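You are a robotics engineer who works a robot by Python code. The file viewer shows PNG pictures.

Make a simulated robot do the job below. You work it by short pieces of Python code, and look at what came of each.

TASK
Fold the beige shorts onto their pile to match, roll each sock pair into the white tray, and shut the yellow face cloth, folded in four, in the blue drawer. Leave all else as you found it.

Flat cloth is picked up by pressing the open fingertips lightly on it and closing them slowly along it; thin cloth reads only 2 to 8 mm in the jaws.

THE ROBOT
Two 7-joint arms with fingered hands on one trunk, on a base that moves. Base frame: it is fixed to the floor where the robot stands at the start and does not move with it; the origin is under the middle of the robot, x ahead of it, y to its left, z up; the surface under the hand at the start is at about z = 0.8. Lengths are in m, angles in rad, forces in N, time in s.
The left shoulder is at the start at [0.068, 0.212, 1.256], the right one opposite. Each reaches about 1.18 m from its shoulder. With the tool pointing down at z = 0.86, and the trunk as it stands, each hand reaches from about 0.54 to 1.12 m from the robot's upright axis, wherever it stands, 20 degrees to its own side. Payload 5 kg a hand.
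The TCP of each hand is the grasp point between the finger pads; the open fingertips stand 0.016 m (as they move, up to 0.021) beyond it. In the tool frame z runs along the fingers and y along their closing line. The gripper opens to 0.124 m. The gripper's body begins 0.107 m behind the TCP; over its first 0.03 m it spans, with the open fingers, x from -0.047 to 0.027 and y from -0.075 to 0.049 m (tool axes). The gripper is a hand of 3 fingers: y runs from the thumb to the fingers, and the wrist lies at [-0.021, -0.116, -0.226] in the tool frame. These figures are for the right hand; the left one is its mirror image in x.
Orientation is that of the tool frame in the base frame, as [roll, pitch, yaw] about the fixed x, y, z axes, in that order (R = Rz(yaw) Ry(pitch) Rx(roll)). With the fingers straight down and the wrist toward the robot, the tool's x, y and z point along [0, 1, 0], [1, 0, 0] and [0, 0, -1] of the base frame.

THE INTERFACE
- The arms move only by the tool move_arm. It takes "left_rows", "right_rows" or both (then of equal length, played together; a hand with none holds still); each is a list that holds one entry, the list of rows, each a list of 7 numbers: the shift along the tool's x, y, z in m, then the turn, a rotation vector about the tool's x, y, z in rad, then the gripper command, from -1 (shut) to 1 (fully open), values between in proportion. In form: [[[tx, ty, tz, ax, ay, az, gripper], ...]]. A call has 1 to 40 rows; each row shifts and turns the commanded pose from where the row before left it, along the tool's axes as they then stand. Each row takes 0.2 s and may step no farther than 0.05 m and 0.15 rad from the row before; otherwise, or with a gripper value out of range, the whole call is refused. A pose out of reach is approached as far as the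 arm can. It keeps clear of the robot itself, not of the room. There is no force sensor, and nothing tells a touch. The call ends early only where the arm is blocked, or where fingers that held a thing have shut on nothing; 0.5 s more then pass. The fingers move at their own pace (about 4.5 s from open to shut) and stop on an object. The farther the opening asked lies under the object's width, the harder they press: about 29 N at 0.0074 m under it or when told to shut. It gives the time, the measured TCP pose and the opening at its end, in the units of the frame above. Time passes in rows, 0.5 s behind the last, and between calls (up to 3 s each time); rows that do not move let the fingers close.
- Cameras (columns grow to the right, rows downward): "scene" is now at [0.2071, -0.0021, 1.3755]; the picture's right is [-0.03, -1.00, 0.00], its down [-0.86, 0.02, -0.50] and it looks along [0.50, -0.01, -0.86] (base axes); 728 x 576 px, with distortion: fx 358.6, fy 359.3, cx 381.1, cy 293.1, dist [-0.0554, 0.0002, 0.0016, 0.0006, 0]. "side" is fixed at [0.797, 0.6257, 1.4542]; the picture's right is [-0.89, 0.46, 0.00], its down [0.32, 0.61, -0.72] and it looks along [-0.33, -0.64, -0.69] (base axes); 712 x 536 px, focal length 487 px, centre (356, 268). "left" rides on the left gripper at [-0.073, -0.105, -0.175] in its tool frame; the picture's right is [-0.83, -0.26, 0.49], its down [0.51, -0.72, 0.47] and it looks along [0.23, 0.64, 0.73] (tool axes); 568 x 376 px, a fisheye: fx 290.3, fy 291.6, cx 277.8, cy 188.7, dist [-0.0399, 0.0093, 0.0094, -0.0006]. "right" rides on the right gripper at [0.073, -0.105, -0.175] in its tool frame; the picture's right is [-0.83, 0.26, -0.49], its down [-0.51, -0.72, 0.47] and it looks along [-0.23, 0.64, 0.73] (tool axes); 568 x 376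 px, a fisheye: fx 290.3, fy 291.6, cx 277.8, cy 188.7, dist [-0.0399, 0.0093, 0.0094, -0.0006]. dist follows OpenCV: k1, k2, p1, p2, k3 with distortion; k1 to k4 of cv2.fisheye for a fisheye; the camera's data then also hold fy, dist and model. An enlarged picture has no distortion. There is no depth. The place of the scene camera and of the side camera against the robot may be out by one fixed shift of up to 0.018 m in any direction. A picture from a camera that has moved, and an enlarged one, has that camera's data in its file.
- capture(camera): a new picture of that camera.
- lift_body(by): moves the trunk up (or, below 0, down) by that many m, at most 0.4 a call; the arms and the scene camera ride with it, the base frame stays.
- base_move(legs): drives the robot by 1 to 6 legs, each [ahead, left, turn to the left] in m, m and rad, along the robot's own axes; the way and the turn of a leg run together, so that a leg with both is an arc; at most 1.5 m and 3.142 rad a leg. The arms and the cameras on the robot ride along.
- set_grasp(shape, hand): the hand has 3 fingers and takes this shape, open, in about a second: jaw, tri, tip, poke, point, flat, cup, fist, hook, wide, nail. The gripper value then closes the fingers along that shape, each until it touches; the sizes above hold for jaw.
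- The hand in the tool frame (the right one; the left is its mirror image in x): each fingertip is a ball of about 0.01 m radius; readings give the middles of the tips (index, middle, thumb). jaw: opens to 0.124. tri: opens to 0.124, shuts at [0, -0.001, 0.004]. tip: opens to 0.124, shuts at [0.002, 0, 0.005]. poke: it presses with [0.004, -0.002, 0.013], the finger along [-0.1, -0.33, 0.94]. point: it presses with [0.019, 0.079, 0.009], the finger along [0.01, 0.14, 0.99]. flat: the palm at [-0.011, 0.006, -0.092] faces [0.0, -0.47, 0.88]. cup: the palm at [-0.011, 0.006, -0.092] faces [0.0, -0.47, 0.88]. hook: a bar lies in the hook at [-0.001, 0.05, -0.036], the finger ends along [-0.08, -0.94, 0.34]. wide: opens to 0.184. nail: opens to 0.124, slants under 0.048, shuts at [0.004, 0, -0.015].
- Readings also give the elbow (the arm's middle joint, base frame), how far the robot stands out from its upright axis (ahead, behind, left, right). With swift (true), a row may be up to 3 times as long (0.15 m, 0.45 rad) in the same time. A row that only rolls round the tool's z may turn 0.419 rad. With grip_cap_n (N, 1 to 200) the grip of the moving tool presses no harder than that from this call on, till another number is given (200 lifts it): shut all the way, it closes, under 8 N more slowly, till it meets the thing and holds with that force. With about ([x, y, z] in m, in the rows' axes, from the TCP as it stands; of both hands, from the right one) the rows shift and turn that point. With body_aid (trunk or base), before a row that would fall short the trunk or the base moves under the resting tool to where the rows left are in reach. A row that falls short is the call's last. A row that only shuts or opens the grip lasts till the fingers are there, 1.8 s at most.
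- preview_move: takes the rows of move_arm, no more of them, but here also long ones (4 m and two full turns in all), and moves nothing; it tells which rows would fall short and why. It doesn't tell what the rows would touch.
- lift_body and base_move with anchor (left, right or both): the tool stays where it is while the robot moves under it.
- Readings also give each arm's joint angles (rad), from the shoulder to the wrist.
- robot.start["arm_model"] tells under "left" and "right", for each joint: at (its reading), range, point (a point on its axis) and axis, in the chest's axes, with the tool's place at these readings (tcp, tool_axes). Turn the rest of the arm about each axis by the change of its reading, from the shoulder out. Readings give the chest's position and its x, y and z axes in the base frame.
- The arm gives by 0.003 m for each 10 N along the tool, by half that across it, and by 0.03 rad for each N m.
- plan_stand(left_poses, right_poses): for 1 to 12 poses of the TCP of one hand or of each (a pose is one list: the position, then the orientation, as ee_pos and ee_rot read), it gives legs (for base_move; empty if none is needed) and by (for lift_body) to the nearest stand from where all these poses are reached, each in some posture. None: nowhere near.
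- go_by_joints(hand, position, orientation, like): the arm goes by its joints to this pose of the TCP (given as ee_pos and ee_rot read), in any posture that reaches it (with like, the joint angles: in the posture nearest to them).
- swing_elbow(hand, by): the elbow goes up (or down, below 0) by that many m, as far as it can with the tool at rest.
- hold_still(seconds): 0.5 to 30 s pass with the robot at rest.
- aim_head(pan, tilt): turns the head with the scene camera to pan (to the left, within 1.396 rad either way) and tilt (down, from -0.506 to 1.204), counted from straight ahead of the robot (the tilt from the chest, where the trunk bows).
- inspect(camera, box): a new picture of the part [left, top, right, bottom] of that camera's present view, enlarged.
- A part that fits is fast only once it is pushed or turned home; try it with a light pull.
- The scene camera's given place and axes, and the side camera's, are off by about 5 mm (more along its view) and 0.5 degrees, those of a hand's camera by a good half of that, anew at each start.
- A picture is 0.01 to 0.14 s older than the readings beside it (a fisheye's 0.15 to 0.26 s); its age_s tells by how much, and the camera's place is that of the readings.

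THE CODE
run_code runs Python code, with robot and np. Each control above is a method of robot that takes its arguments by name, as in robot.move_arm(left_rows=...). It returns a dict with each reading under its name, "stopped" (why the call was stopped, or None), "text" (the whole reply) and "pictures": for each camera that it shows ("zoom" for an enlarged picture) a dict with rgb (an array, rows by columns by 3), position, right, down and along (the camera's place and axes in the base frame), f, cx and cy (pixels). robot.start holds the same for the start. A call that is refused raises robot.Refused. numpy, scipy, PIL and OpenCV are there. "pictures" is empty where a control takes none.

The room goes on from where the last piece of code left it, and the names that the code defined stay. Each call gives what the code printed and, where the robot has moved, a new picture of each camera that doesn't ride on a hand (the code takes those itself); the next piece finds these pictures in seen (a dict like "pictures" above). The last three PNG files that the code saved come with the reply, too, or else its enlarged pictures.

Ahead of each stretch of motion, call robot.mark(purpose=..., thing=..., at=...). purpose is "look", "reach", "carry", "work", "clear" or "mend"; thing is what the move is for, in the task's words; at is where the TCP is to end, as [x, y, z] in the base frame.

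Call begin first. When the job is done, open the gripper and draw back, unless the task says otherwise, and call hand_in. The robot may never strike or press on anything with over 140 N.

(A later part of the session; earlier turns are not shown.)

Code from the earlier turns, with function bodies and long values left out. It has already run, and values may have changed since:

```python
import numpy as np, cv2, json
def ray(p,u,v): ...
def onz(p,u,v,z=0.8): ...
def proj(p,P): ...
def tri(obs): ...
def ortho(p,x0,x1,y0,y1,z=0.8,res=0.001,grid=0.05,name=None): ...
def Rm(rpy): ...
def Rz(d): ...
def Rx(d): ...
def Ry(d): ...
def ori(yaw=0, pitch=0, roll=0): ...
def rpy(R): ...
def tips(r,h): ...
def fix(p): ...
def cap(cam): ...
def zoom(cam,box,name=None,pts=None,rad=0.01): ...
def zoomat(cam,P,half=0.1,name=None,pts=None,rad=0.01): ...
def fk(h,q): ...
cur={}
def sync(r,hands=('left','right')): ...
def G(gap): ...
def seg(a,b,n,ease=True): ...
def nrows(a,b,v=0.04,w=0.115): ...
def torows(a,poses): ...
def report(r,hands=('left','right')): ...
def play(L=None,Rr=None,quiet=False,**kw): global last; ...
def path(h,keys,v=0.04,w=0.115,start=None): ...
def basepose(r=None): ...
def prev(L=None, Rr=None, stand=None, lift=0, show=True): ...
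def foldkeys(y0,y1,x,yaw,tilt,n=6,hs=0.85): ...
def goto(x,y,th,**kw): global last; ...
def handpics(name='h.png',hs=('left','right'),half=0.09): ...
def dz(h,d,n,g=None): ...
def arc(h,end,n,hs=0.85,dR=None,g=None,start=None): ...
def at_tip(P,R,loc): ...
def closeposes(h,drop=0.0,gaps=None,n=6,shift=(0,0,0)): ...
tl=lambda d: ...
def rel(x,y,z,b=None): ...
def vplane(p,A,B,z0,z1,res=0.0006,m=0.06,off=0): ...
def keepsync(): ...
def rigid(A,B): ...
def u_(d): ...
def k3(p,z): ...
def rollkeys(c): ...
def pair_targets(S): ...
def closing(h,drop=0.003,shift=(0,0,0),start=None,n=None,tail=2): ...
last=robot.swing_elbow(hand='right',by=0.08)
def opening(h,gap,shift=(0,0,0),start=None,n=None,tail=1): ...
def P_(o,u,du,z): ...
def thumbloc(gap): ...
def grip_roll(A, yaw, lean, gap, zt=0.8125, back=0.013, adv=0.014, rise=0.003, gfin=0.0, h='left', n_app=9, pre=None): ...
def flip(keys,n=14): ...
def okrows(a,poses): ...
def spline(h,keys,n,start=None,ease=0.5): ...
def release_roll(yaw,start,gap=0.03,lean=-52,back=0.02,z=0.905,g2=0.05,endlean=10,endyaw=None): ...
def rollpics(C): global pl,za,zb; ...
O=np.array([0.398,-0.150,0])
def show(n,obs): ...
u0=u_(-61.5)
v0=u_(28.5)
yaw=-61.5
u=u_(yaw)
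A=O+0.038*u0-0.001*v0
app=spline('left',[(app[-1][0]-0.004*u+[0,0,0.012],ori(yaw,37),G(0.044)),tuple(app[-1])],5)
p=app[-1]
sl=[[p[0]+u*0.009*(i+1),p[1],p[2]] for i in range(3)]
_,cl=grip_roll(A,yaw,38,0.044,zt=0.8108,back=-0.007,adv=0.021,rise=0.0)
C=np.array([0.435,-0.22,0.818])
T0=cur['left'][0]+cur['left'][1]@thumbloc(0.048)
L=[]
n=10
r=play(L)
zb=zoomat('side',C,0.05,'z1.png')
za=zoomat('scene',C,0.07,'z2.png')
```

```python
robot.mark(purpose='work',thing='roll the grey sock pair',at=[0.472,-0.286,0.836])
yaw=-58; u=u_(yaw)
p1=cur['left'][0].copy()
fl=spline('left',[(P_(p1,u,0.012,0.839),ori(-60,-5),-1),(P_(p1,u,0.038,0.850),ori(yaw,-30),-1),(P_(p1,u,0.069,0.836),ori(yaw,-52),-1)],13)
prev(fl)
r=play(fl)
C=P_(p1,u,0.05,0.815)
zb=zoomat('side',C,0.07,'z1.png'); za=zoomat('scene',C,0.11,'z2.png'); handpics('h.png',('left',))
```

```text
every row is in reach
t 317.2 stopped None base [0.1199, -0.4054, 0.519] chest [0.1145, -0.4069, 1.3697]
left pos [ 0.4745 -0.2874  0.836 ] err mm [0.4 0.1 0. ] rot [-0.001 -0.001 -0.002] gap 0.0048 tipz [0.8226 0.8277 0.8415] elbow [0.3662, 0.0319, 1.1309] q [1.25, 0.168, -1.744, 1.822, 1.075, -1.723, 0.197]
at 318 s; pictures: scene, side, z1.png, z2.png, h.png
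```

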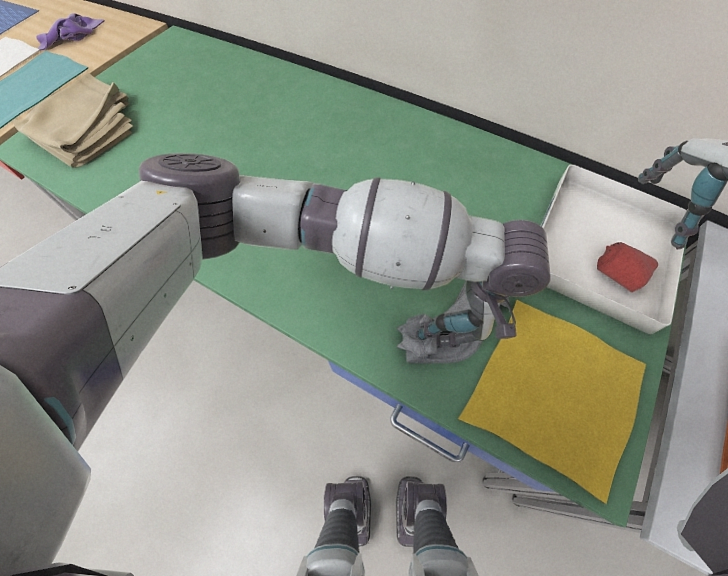

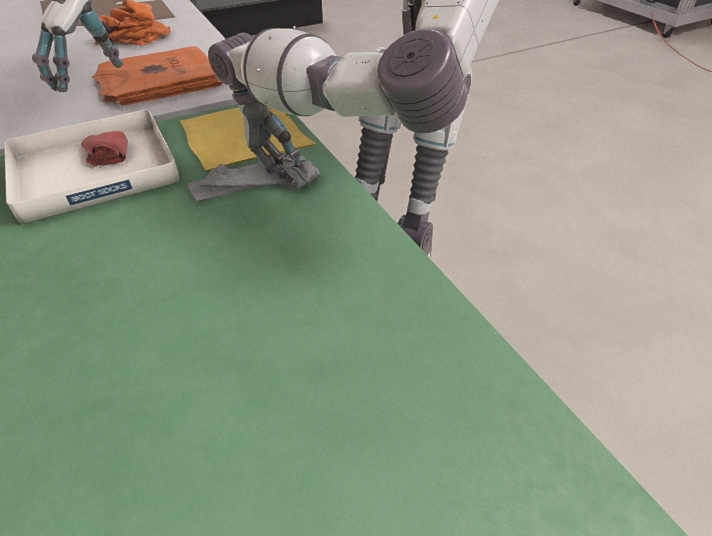

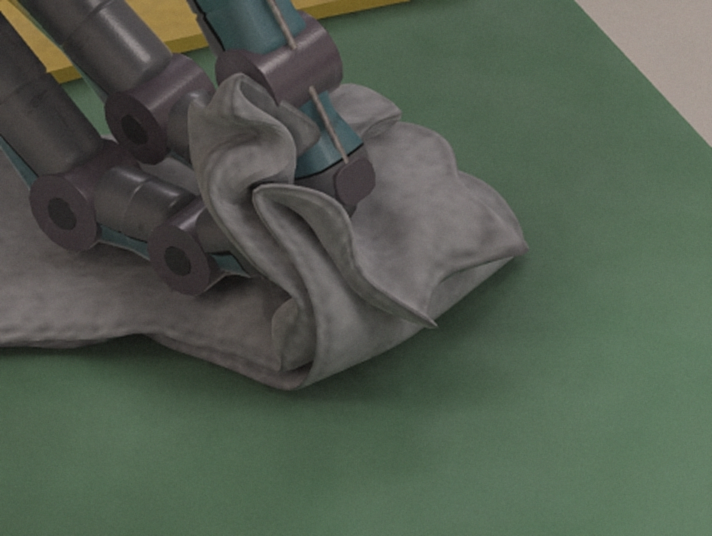

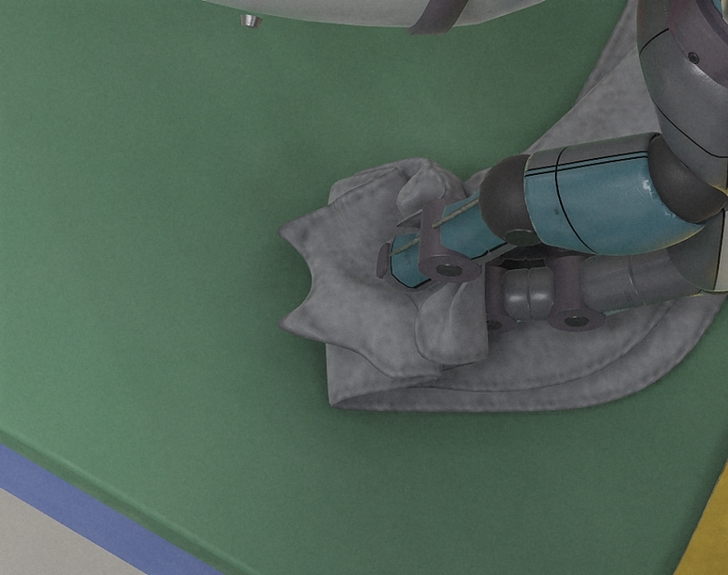

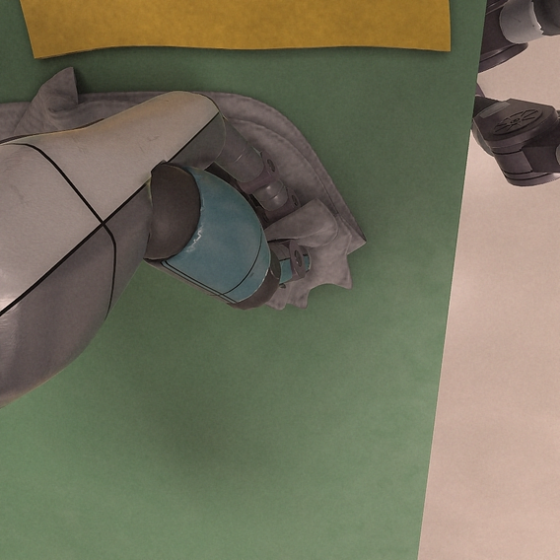

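```python
T0=cur['left'][0]+cur['left'][1]@thumbloc(0.005)
print(T0,tips(last,'left'))
L=[]
# a little farther with the grip shut
for i in range(2):
    L.append([cur['left'][0]+0.006*(i+1)*u,cur['left'][1],-1])
T0=T0+0.012*u; n=8
for i in range(n):
    s=(i+1)/n; R=ori(yaw,-52+40*s); g=0.005+0.031*s
    L.append([T0+0.014*s*u+[0,0,(0.8315-T0[2])*s*s]-R@thumbloc(g),R,G(max(0.013,g))])
for p in L: print(np.round((p[0]+p[1]@np.array([0,(p[2]+1)/4*0.124+0.0105,0.0045])),4),end=' ')
e_=L[-1]
L+=spline('left',[(e_[0]+0.004*u+[0,0,0.035],ori(yaw,-5),G(0.04)),(P_(e_[0],u,-0.04,0.89),ori(-52,18),G(0.044))],8,start=e_)
prev(L)
r=play(L)
C=np.array([0.478,-0.29,0.815]); rollpics(C)
```

```text
[ 0.4679 -0.2777  0.8435] [[ 0.468  -0.2959  0.8226]
 [ 0.4883 -0.2816  0.8277]
 [ 0.4684 -0.2829  0.8415]]
[ 0.4788 -0.2951  0.825 ] [ 0.482  -0.3002  0.825 ] [ 0.4868 -0.3079  0.8199] [ 0.4895 -0.3122  0.8201] [ 0.493  -0.3179  0.8191] [ 0.4967 -0.3237  0.8185] [ 0.5004 -0.3296  0.8182] [ 0.5041 -0.3356  0.8183] [ 0.5077 -0.3414  0.8188] [ 0.5113 -0.3471  0.8196] every row is in reach
t 325.1 stopped None base [0.1199, -0.4054, 0.519] chest [0.1143, -0.4076, 1.3706]
left pos [ 0.4761 -0.2901  0.8894] err mm [ 0.3  0.2 -0.6] rot [ 0.003 -0.001 -0.   ] gap 0.0416 tipz [0.8952 0.8948 0.875 ] elbow [0.083, 0.1889, 1.113] q [0.941, 0.81, -1.461, 2.229, 0.867, -0.565, -0.035]
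at 325 s; pictures: scene, side, z2.png, o.png
```

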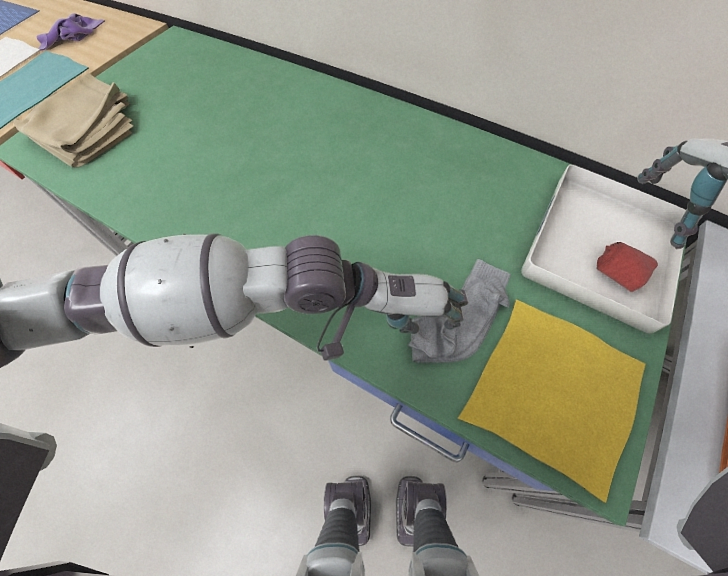

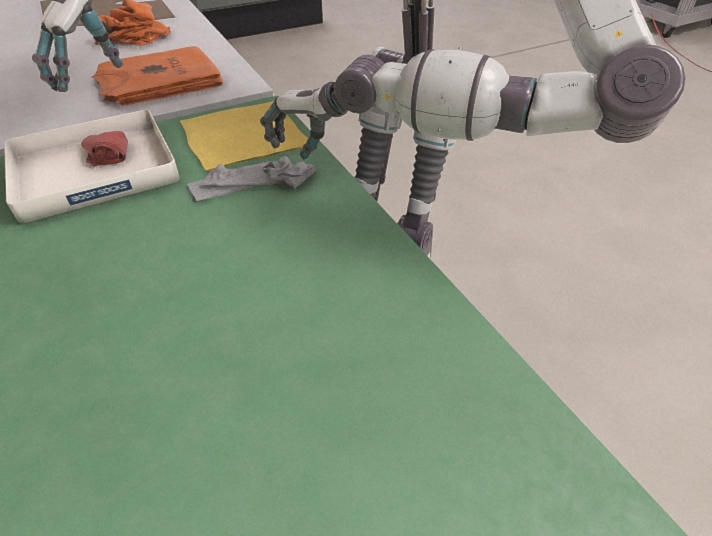

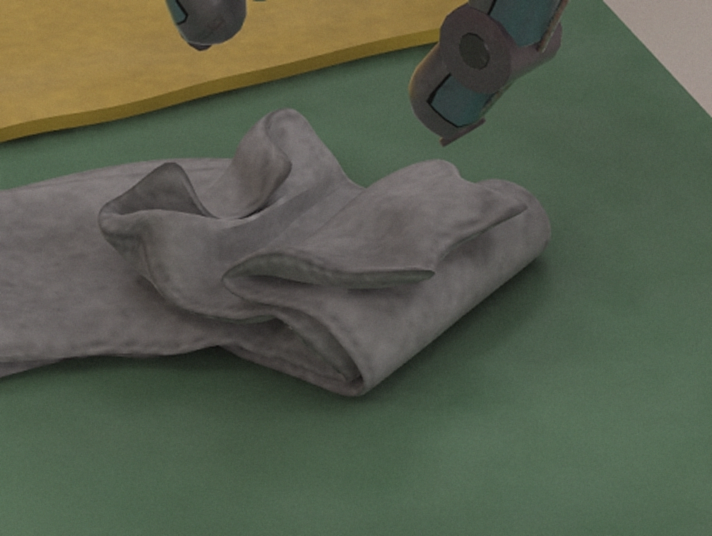

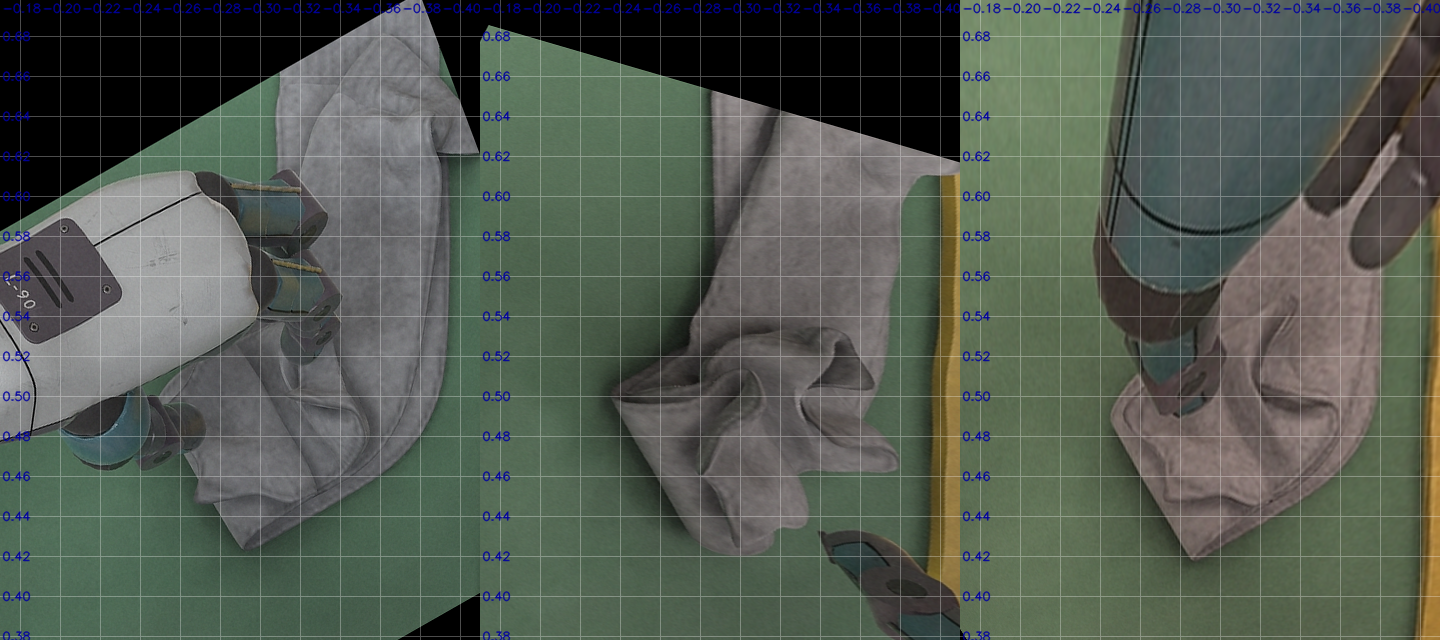

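```python
yaw=-57; A=np.array([0.462,-0.2655,0])
app,cl=grip_roll(A,yaw,40,0.040,zt=0.8108,back=0.015,adv=0.022,rise=0,n_app=8)
prev(app+cl)
robot.mark(purpose='work',thing='roll the grey sock pair',at=[0.54,-0.345,0.836])
r=play(app+cl)
print(tips(r,'left'))
C=np.array([0.475,-0.285,0.815])
zb=zoomat('side',C,0.065,'z1.png'); za=zoomat('scene',C,0.1,'z2.png'); handpics('h.png',('left',))
```

```text
every row is in reach
t 329.4 stopped None base [0.1199, -0.4054, 0.519] chest [0.1141, -0.4073, 1.3702]
left pos [ 0.4677 -0.2782  0.8237] err mm [-0.1 -0.1  1.4] rot [0.004 0.001 0.001] gap 0.0 tipz [0.8247 0.8236 0.8121] elbow [-0.0051, 0.147, 1.051] q [0.59, 0.827, -1.234, 1.962, 2.194, -0.391, -1.623]
[[ 0.4669 -0.2903  0.8247]
 [ 0.4856 -0.2776  0.8236]
 [ 0.4634 -0.2711  0.8121]]
at 330 s; pictures: scene, side, z1.png, z2.png, h.png
```

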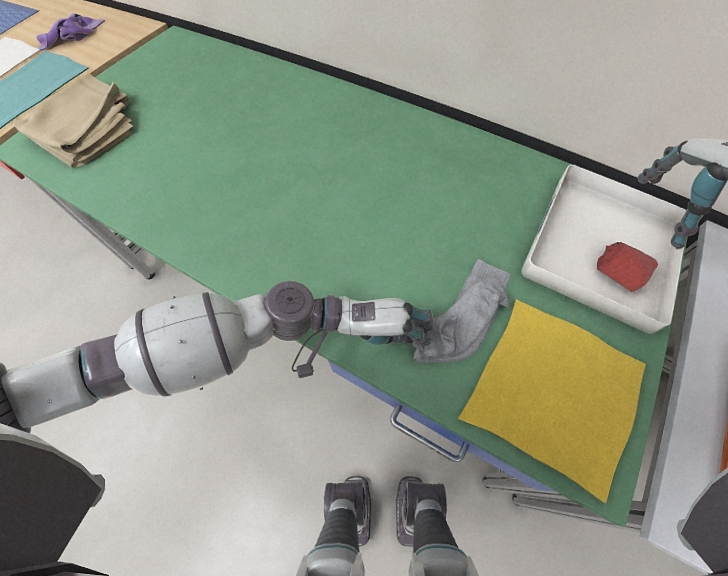

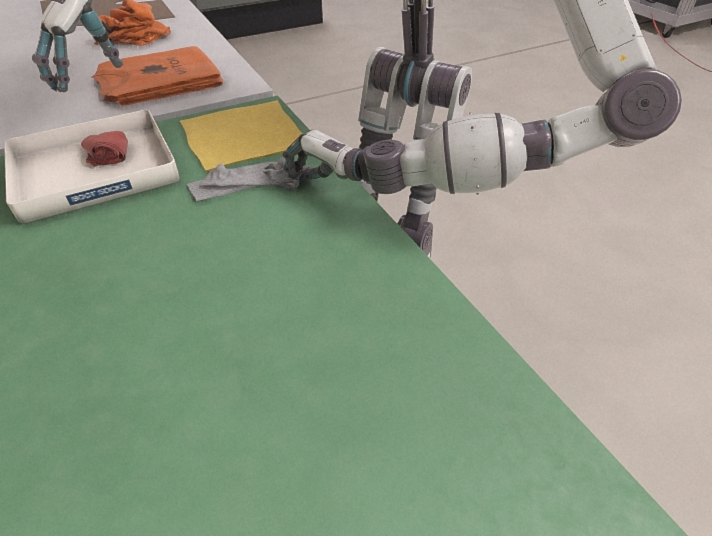

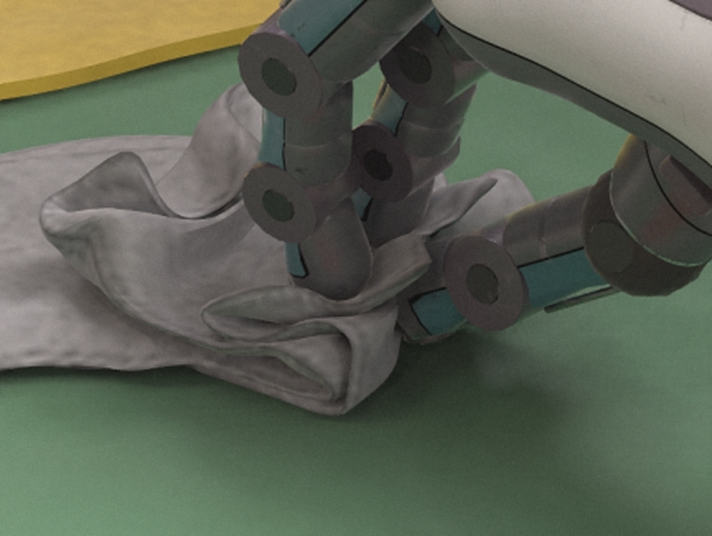

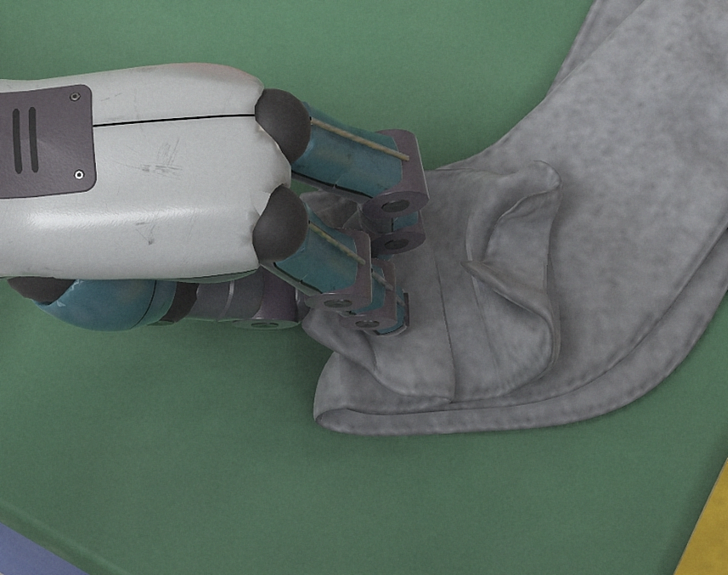

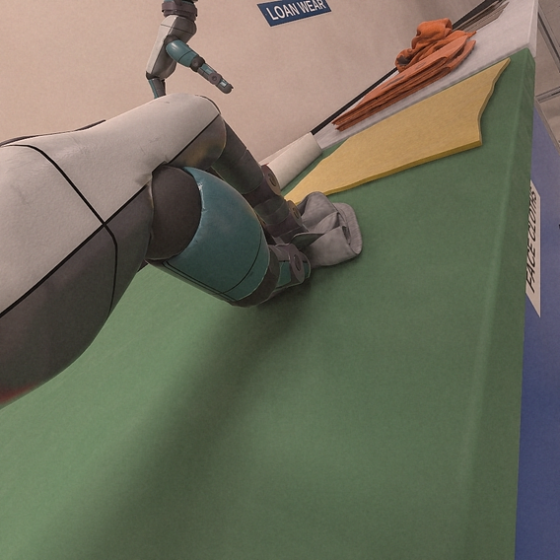

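```python
p1=cur['left'][0].copy(); ua=u_(-46)
keys=[(P_(p1,u_(-55),0.008,0.845),ori(-55,18),-1),(P_(p1,u_(-50),0.036,0.868),ori(-49,-14),-1),(P_(p1,u_(-47),0.076,0.863),ori(-41,-40),-1),(P_(p1,ua,0.110,0.836),ori(-36,-52),-1)]
fl=spline('left',keys,20); print(len(fl)); prev(fl)
r=play(fl[:8])
zb=zoomat('side',C+[0,0,0.015],0.075,'z1.png'); za=zoomat('scene',C,0.11,'z2.png'); handpics('h.png',('left',))
```

```text
20
every row is in reach
t 332.3 stopped None base [0.1199, -0.4054, 0.519] chest [0.115, -0.408, 1.37]
left pos [ 0.4806 -0.2942  0.8596] err mm [ 0.7 -0.6 -0.4] rot [-0.001  0.003  0.005] gap 0.0 tipz [0.854  0.8551 0.8554] elbow [0.1461, 0.1639, 1.0949] q [0.988, 0.67, -1.473, 2.183, 0.834, -0.911, 0.07]
at 333 s; pictures: scene, side, z1.png, z2.png, h.png
```

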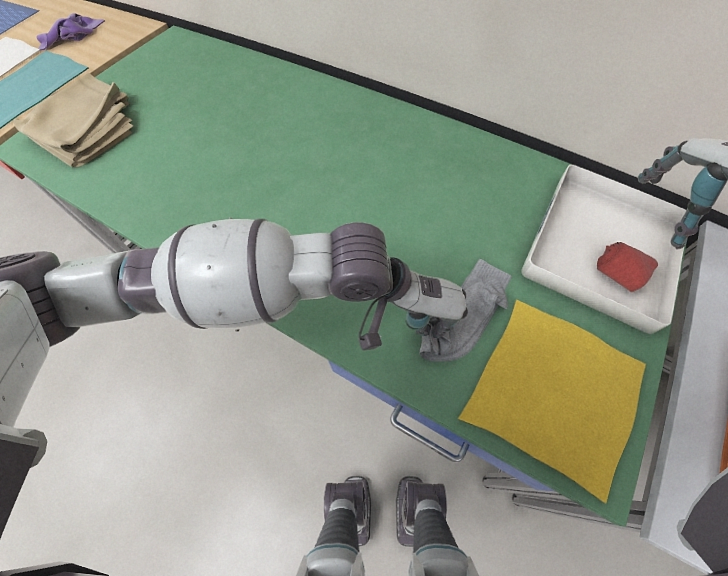

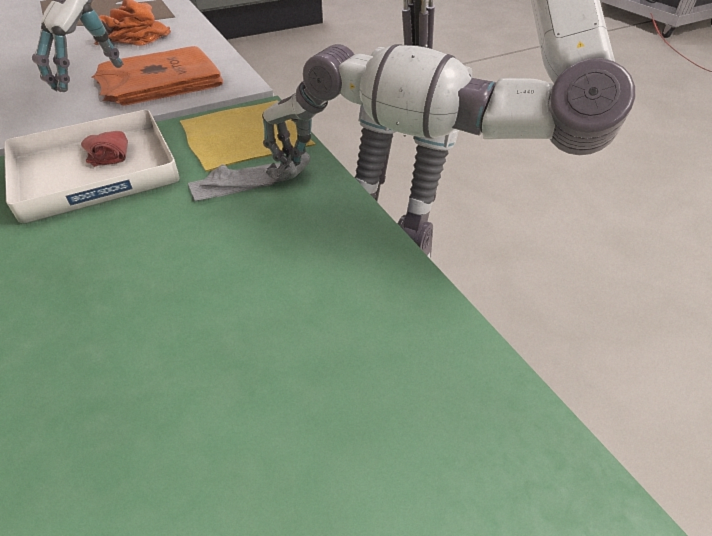

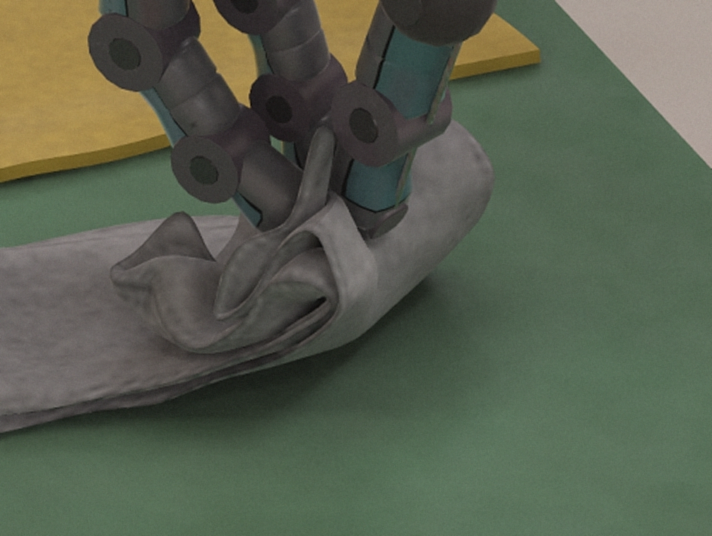

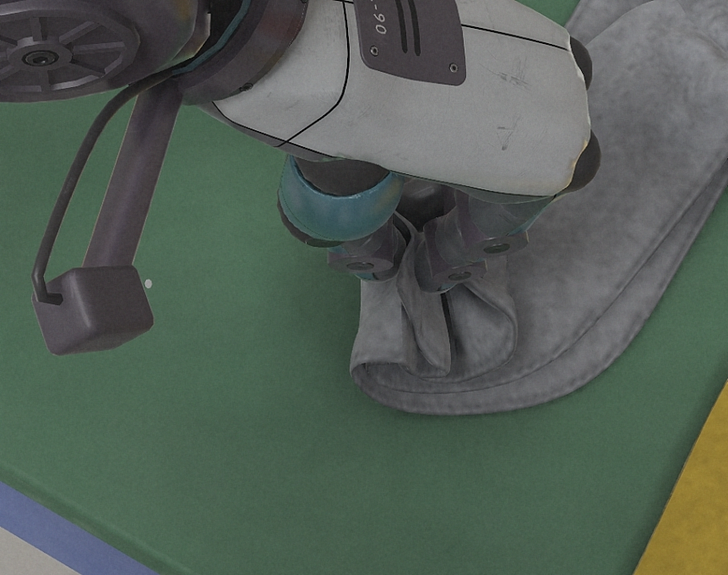

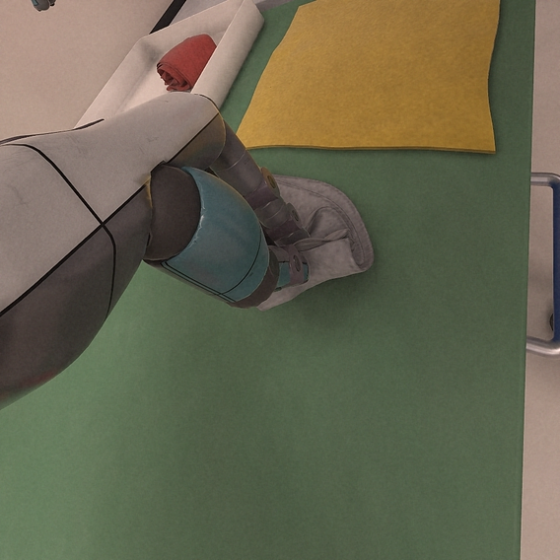

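```python
r=play(fl[8:15])
C=np.array([0.515,-0.32,0.825])
zb=zoomat('side',C,0.075,'z1.png'); za=zoomat('scene',C,0.11,'z2.png'); handpics('h.png',('left',))
```

```text
t 334.6 stopped None base [0.1199, -0.4054, 0.519] chest [0.1143, -0.4073, 1.3701]
left pos [ 0.5175 -0.3317  0.8644] err mm [ 0.6 -0.7  0.6] rot [-0.001  0.002  0.   ] gap 0.0 tipz [0.8574 0.8584 0.868 ] elbow [0.3439, 0.036, 1.1079] q [1.173, 0.201, -1.552, 1.85, 1.011, -1.641, 0.382]
at 335 s; pictures: scene, side, z1.png, z2.png, h.png
```

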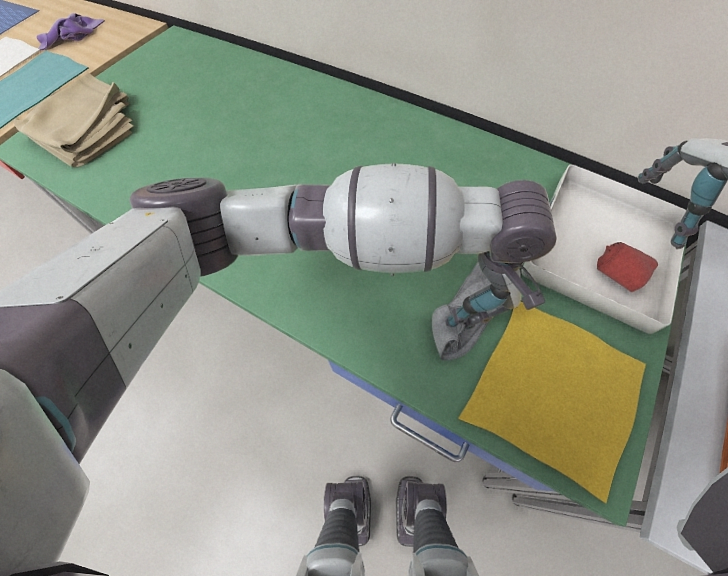

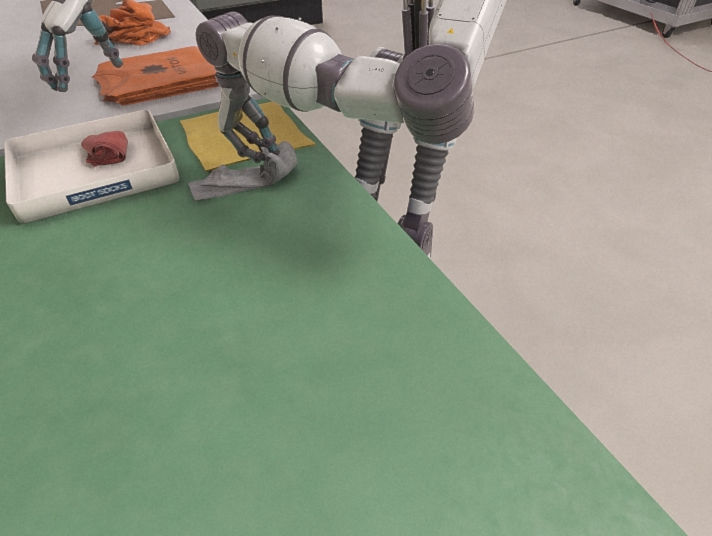

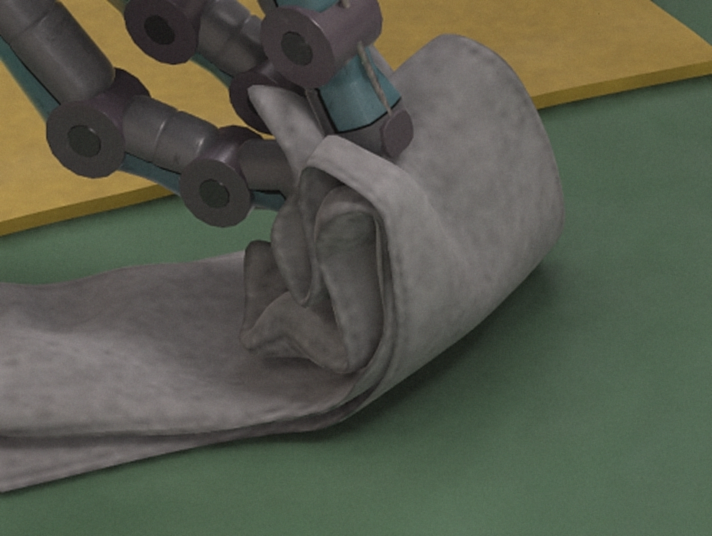

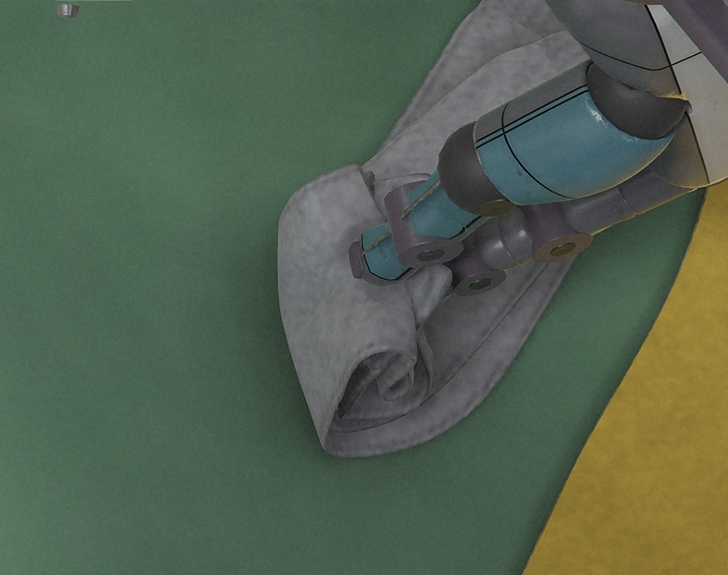

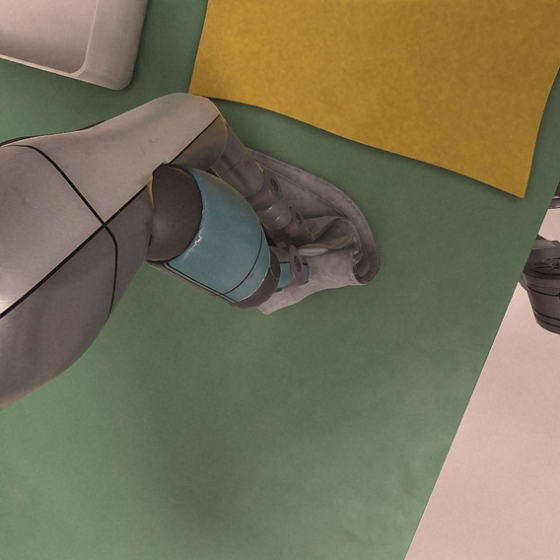

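```python
yaw=-28
fl=spline('left',[(np.array([0.542,-0.345,0.858]),ori(-34,-47),-1),(np.array([0.563,-0.353,0.839]),ori(yaw,-52),-1)],6)
prev(fl); r=play(fl)
C=np.array([0.535,-0.335,0.825])
zb=zoomat('side',C,0.075,'z1.png'); za=zoomat('scene',C,0.11,'z2.png')
```

```text
every row is in reach
t 336.3 stopped None base [0.1199, -0.4054, 0.519] chest [0.1146, -0.4077, 1.3701]
left pos [ 0.564  -0.3532  0.839 ] err mm [ 1.  -0.2  0. ] rot [ 0.002 -0.001  0.003] gap 0.0 tipz [0.8323 0.8332 0.8453] elbow [0.3879, -0.0419, 1.102] q [1.162, 0.012, -1.541, 1.485, 1.101, -1.775, 0.478]
at 336 s; pictures: scene, side, z1.png, z2.png
```

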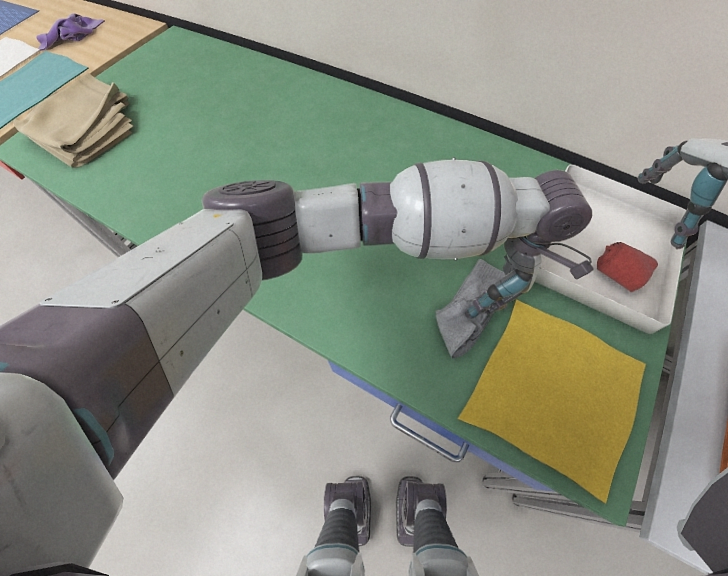

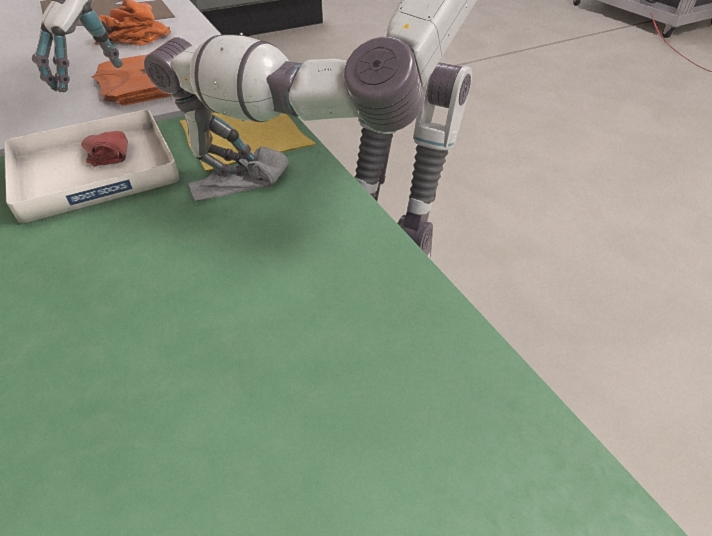

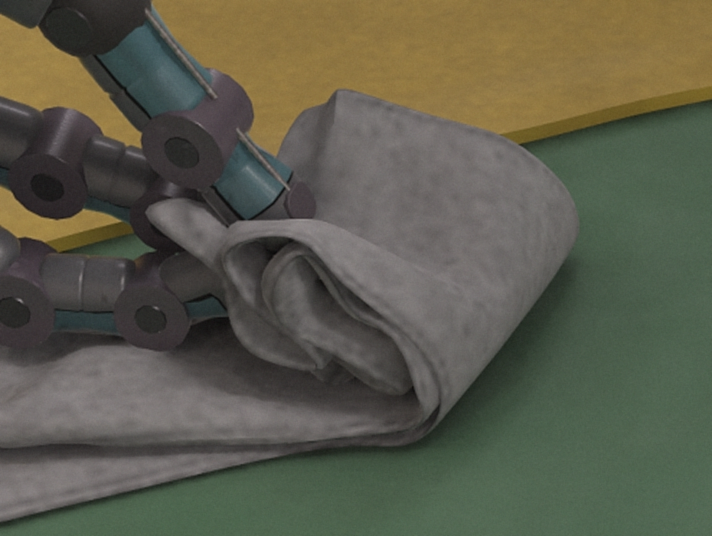

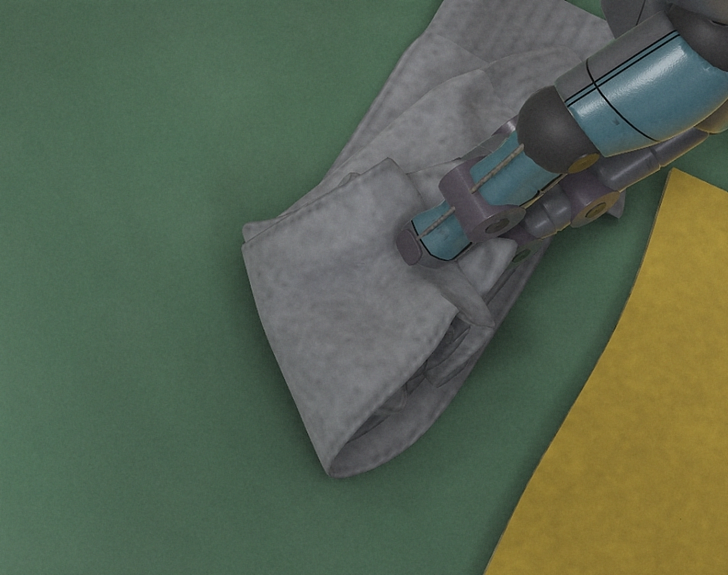

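```python
rl=release_roll(yaw,cur['left'],back=0.055,z=0.905,g2=0.065,endlean=18,endyaw=-32)
prev(rl); r=play(rl)
C=np.array([0.53,-0.335,0.82]); rollpics(C)
```

```text
every row is in reach
t 340.5 stopped None base [0.1199, -0.4054, 0.519] chest [0.1146, -0.4074, 1.37]
left pos [ 0.5155 -0.3272  0.9054] err mm [ 1.1 -0.   0.4] rot [ 0.    -0.003  0.003] gap 0.0628 tipz [0.9139 0.9143 0.8884] elbow [0.124, 0.1519, 1.071] q [0.901, 0.67, -1.471, 2.288, 0.251, -0.827, 0.665]
at 340 s; pictures: scene, side, z2.png, o.png
```

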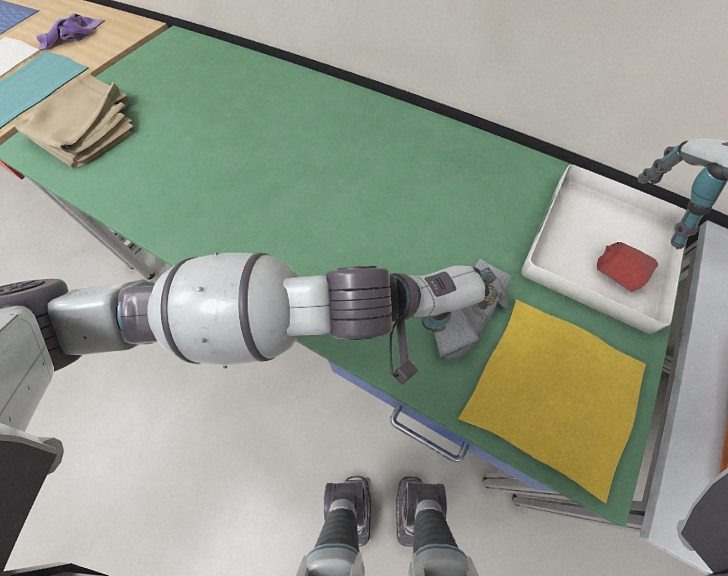

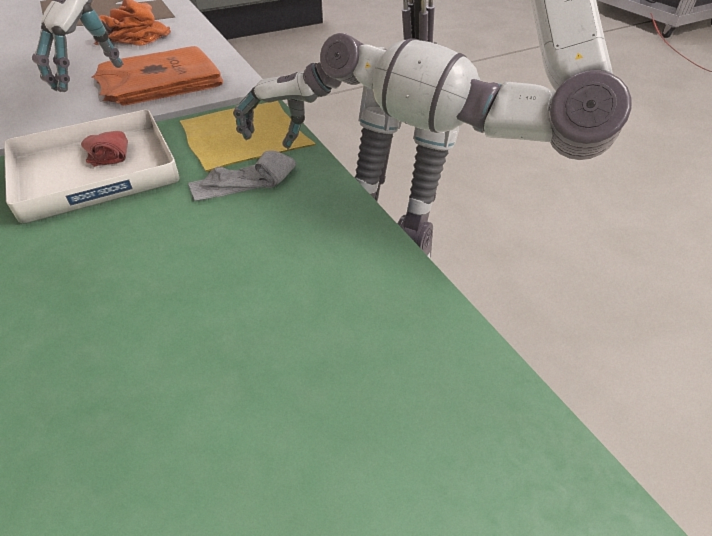

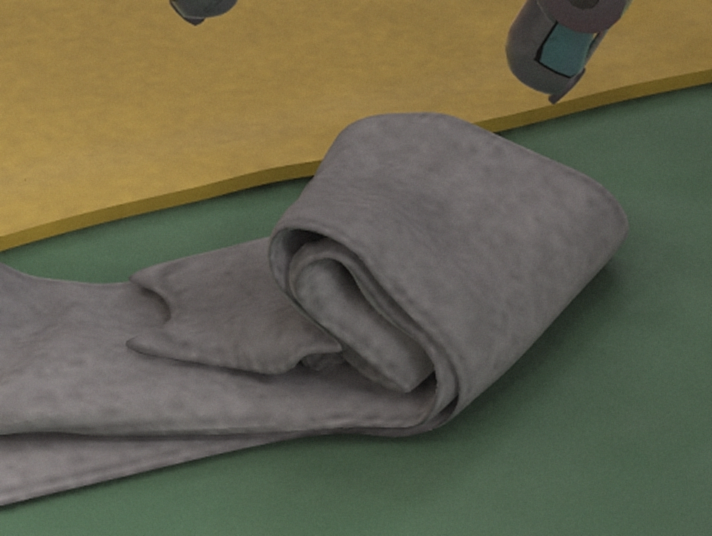

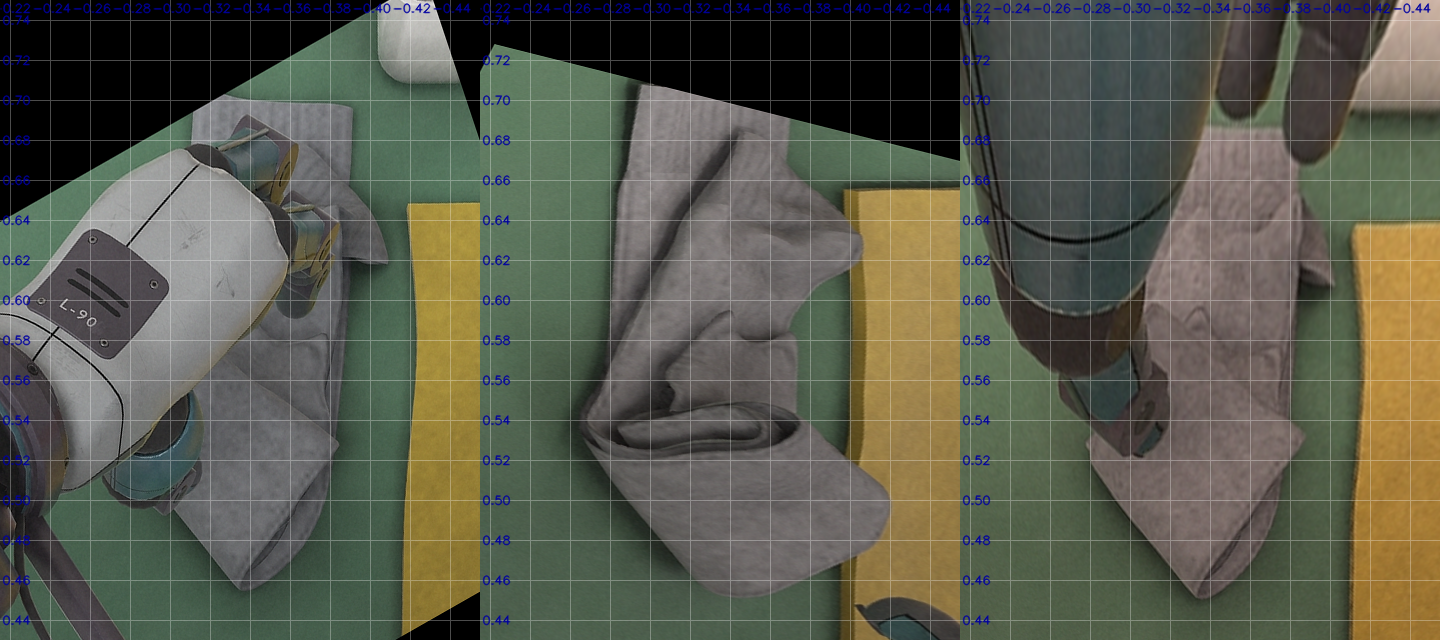

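```python
yaw=-48; A=np.array([0.4915,-0.3075,0])
app,cl=grip_roll(A,yaw,38,0.070,zt=0.8112,back=0.014,adv=0.026,rise=0.002,gfin=0.014,n_app=8)
cl.append([cl[-1][0],cl[-1][1],G(0.008)])
prev(app+cl)
r=play(app+cl)
print(tips(r,'left'))
C=np.array([0.515,-0.33,0.825])
zb=zoomat('side',C,0.07,'z1.png'); za=zoomat('scene',C,0.1,'z2.png'); handpics('h.png',('left',))
```

```text
every row is in reach
t 345.1 stopped None base [0.1199, -0.4054, 0.519] chest [0.1144, -0.4072, 1.37]
left pos [ 0.5055 -0.3258  0.8272] err mm [ 0.1  0.1 -0.3] rot [-0.    -0.     0.002] gap 0.0108 tipz [0.8326 0.8333 0.8209] elbow [0.071, 0.1598, 1.068] q [0.82, 0.757, -1.555, 2.009, 0.195, -0.017, 0.485]
[[ 0.5078 -0.3439  0.8326]
 [ 0.5261 -0.3245  0.8333]
 [ 0.4979 -0.3231  0.8209]]
at 345 s; pictures: scene, side, z1.png, z2.png, h.png
```

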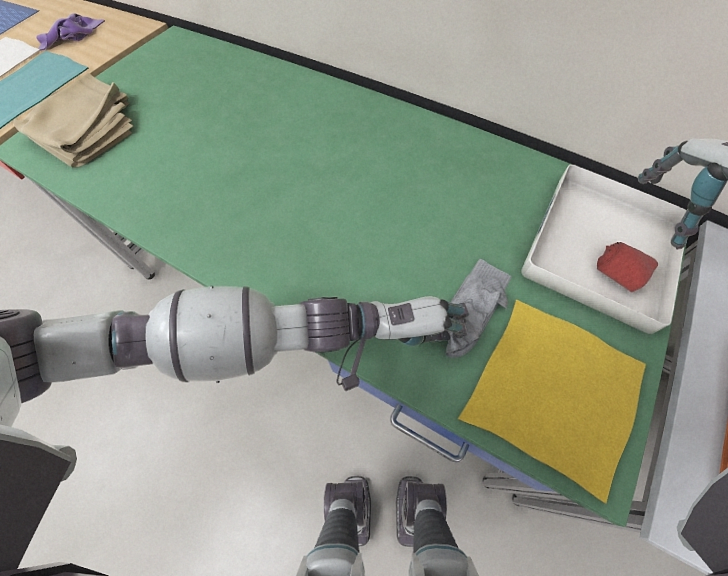

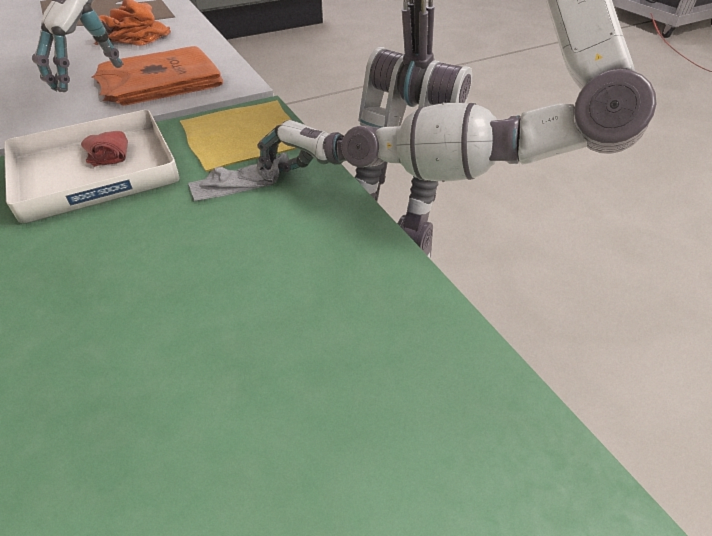

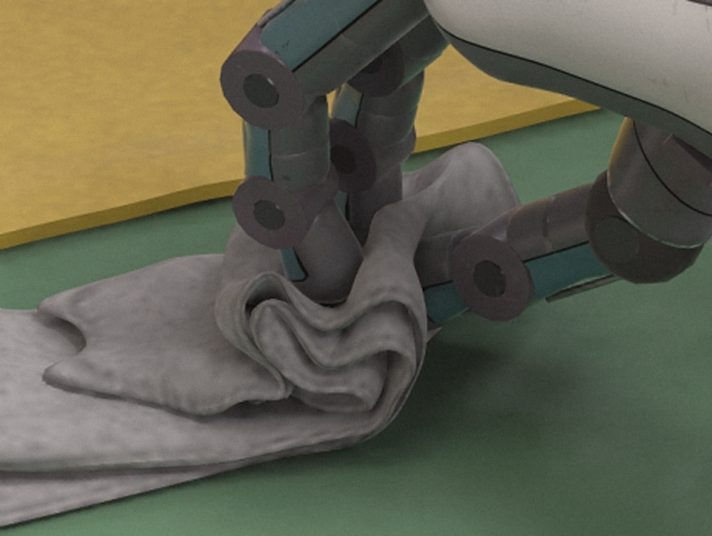

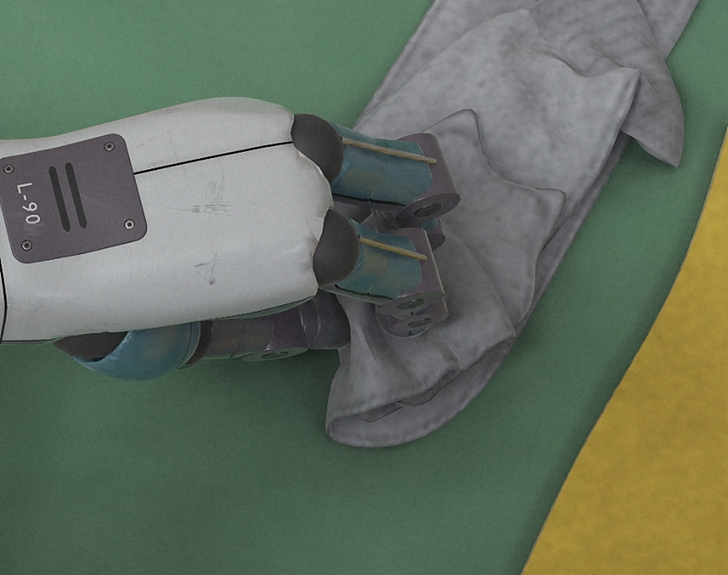

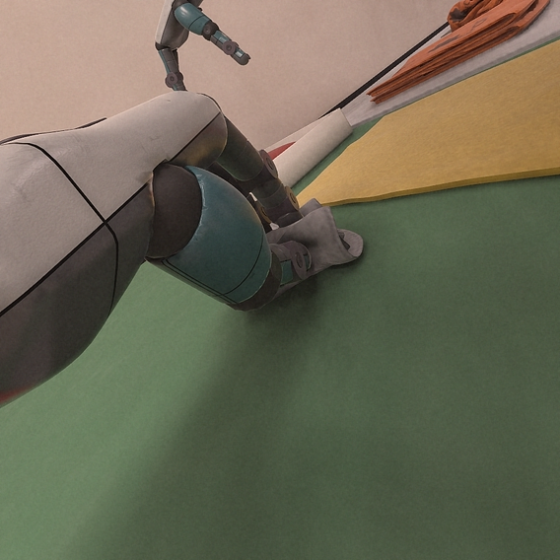

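```python
p1=cur['left'][0].copy(); g=cur['left'][2]
robot.mark(purpose='work',thing='roll the grey sock pair',at=[0.61,-0.355,0.842])
keys=[(P_(p1,u_(-38),0.010,0.849),ori(-44,17),g),(P_(p1,u_(-26),0.038,0.870),ori(-33,-14),g),(P_(p1,u_(-19),0.077,0.866),ori(-20,-40),g),(P_(p1,u_(-15),0.108,0.843),ori(-12,-52),g)]
fl=spline('left',keys,20); print(len(fl)); t=prev(fl)
r=play(fl)
C=np.array([0.58,-0.345,0.825])
zb=zoomat('side',C,0.075,'z1.png'); za=zoomat('scene',C,0.11,'z2.png')
```

```text
20
every row is in reach
t 349.9 stopped None base [0.1199, -0.4054, 0.519] chest [0.1142, -0.4075, 1.3703]
left pos [ 0.6105 -0.3548  0.8434] err mm [ 0.8 -0.9  0.4] rot [ 0.001 -0.002  0.002] gap 0.0048 tipz [0.8309 0.8298 0.8521] elbow [0.425, -0.0369, 1.1661] q [1.323, -0.017, -1.676, 1.346, 1.335, -1.593, 0.682]
at 350 s; pictures: scene, side, z1.png, z2.png
```

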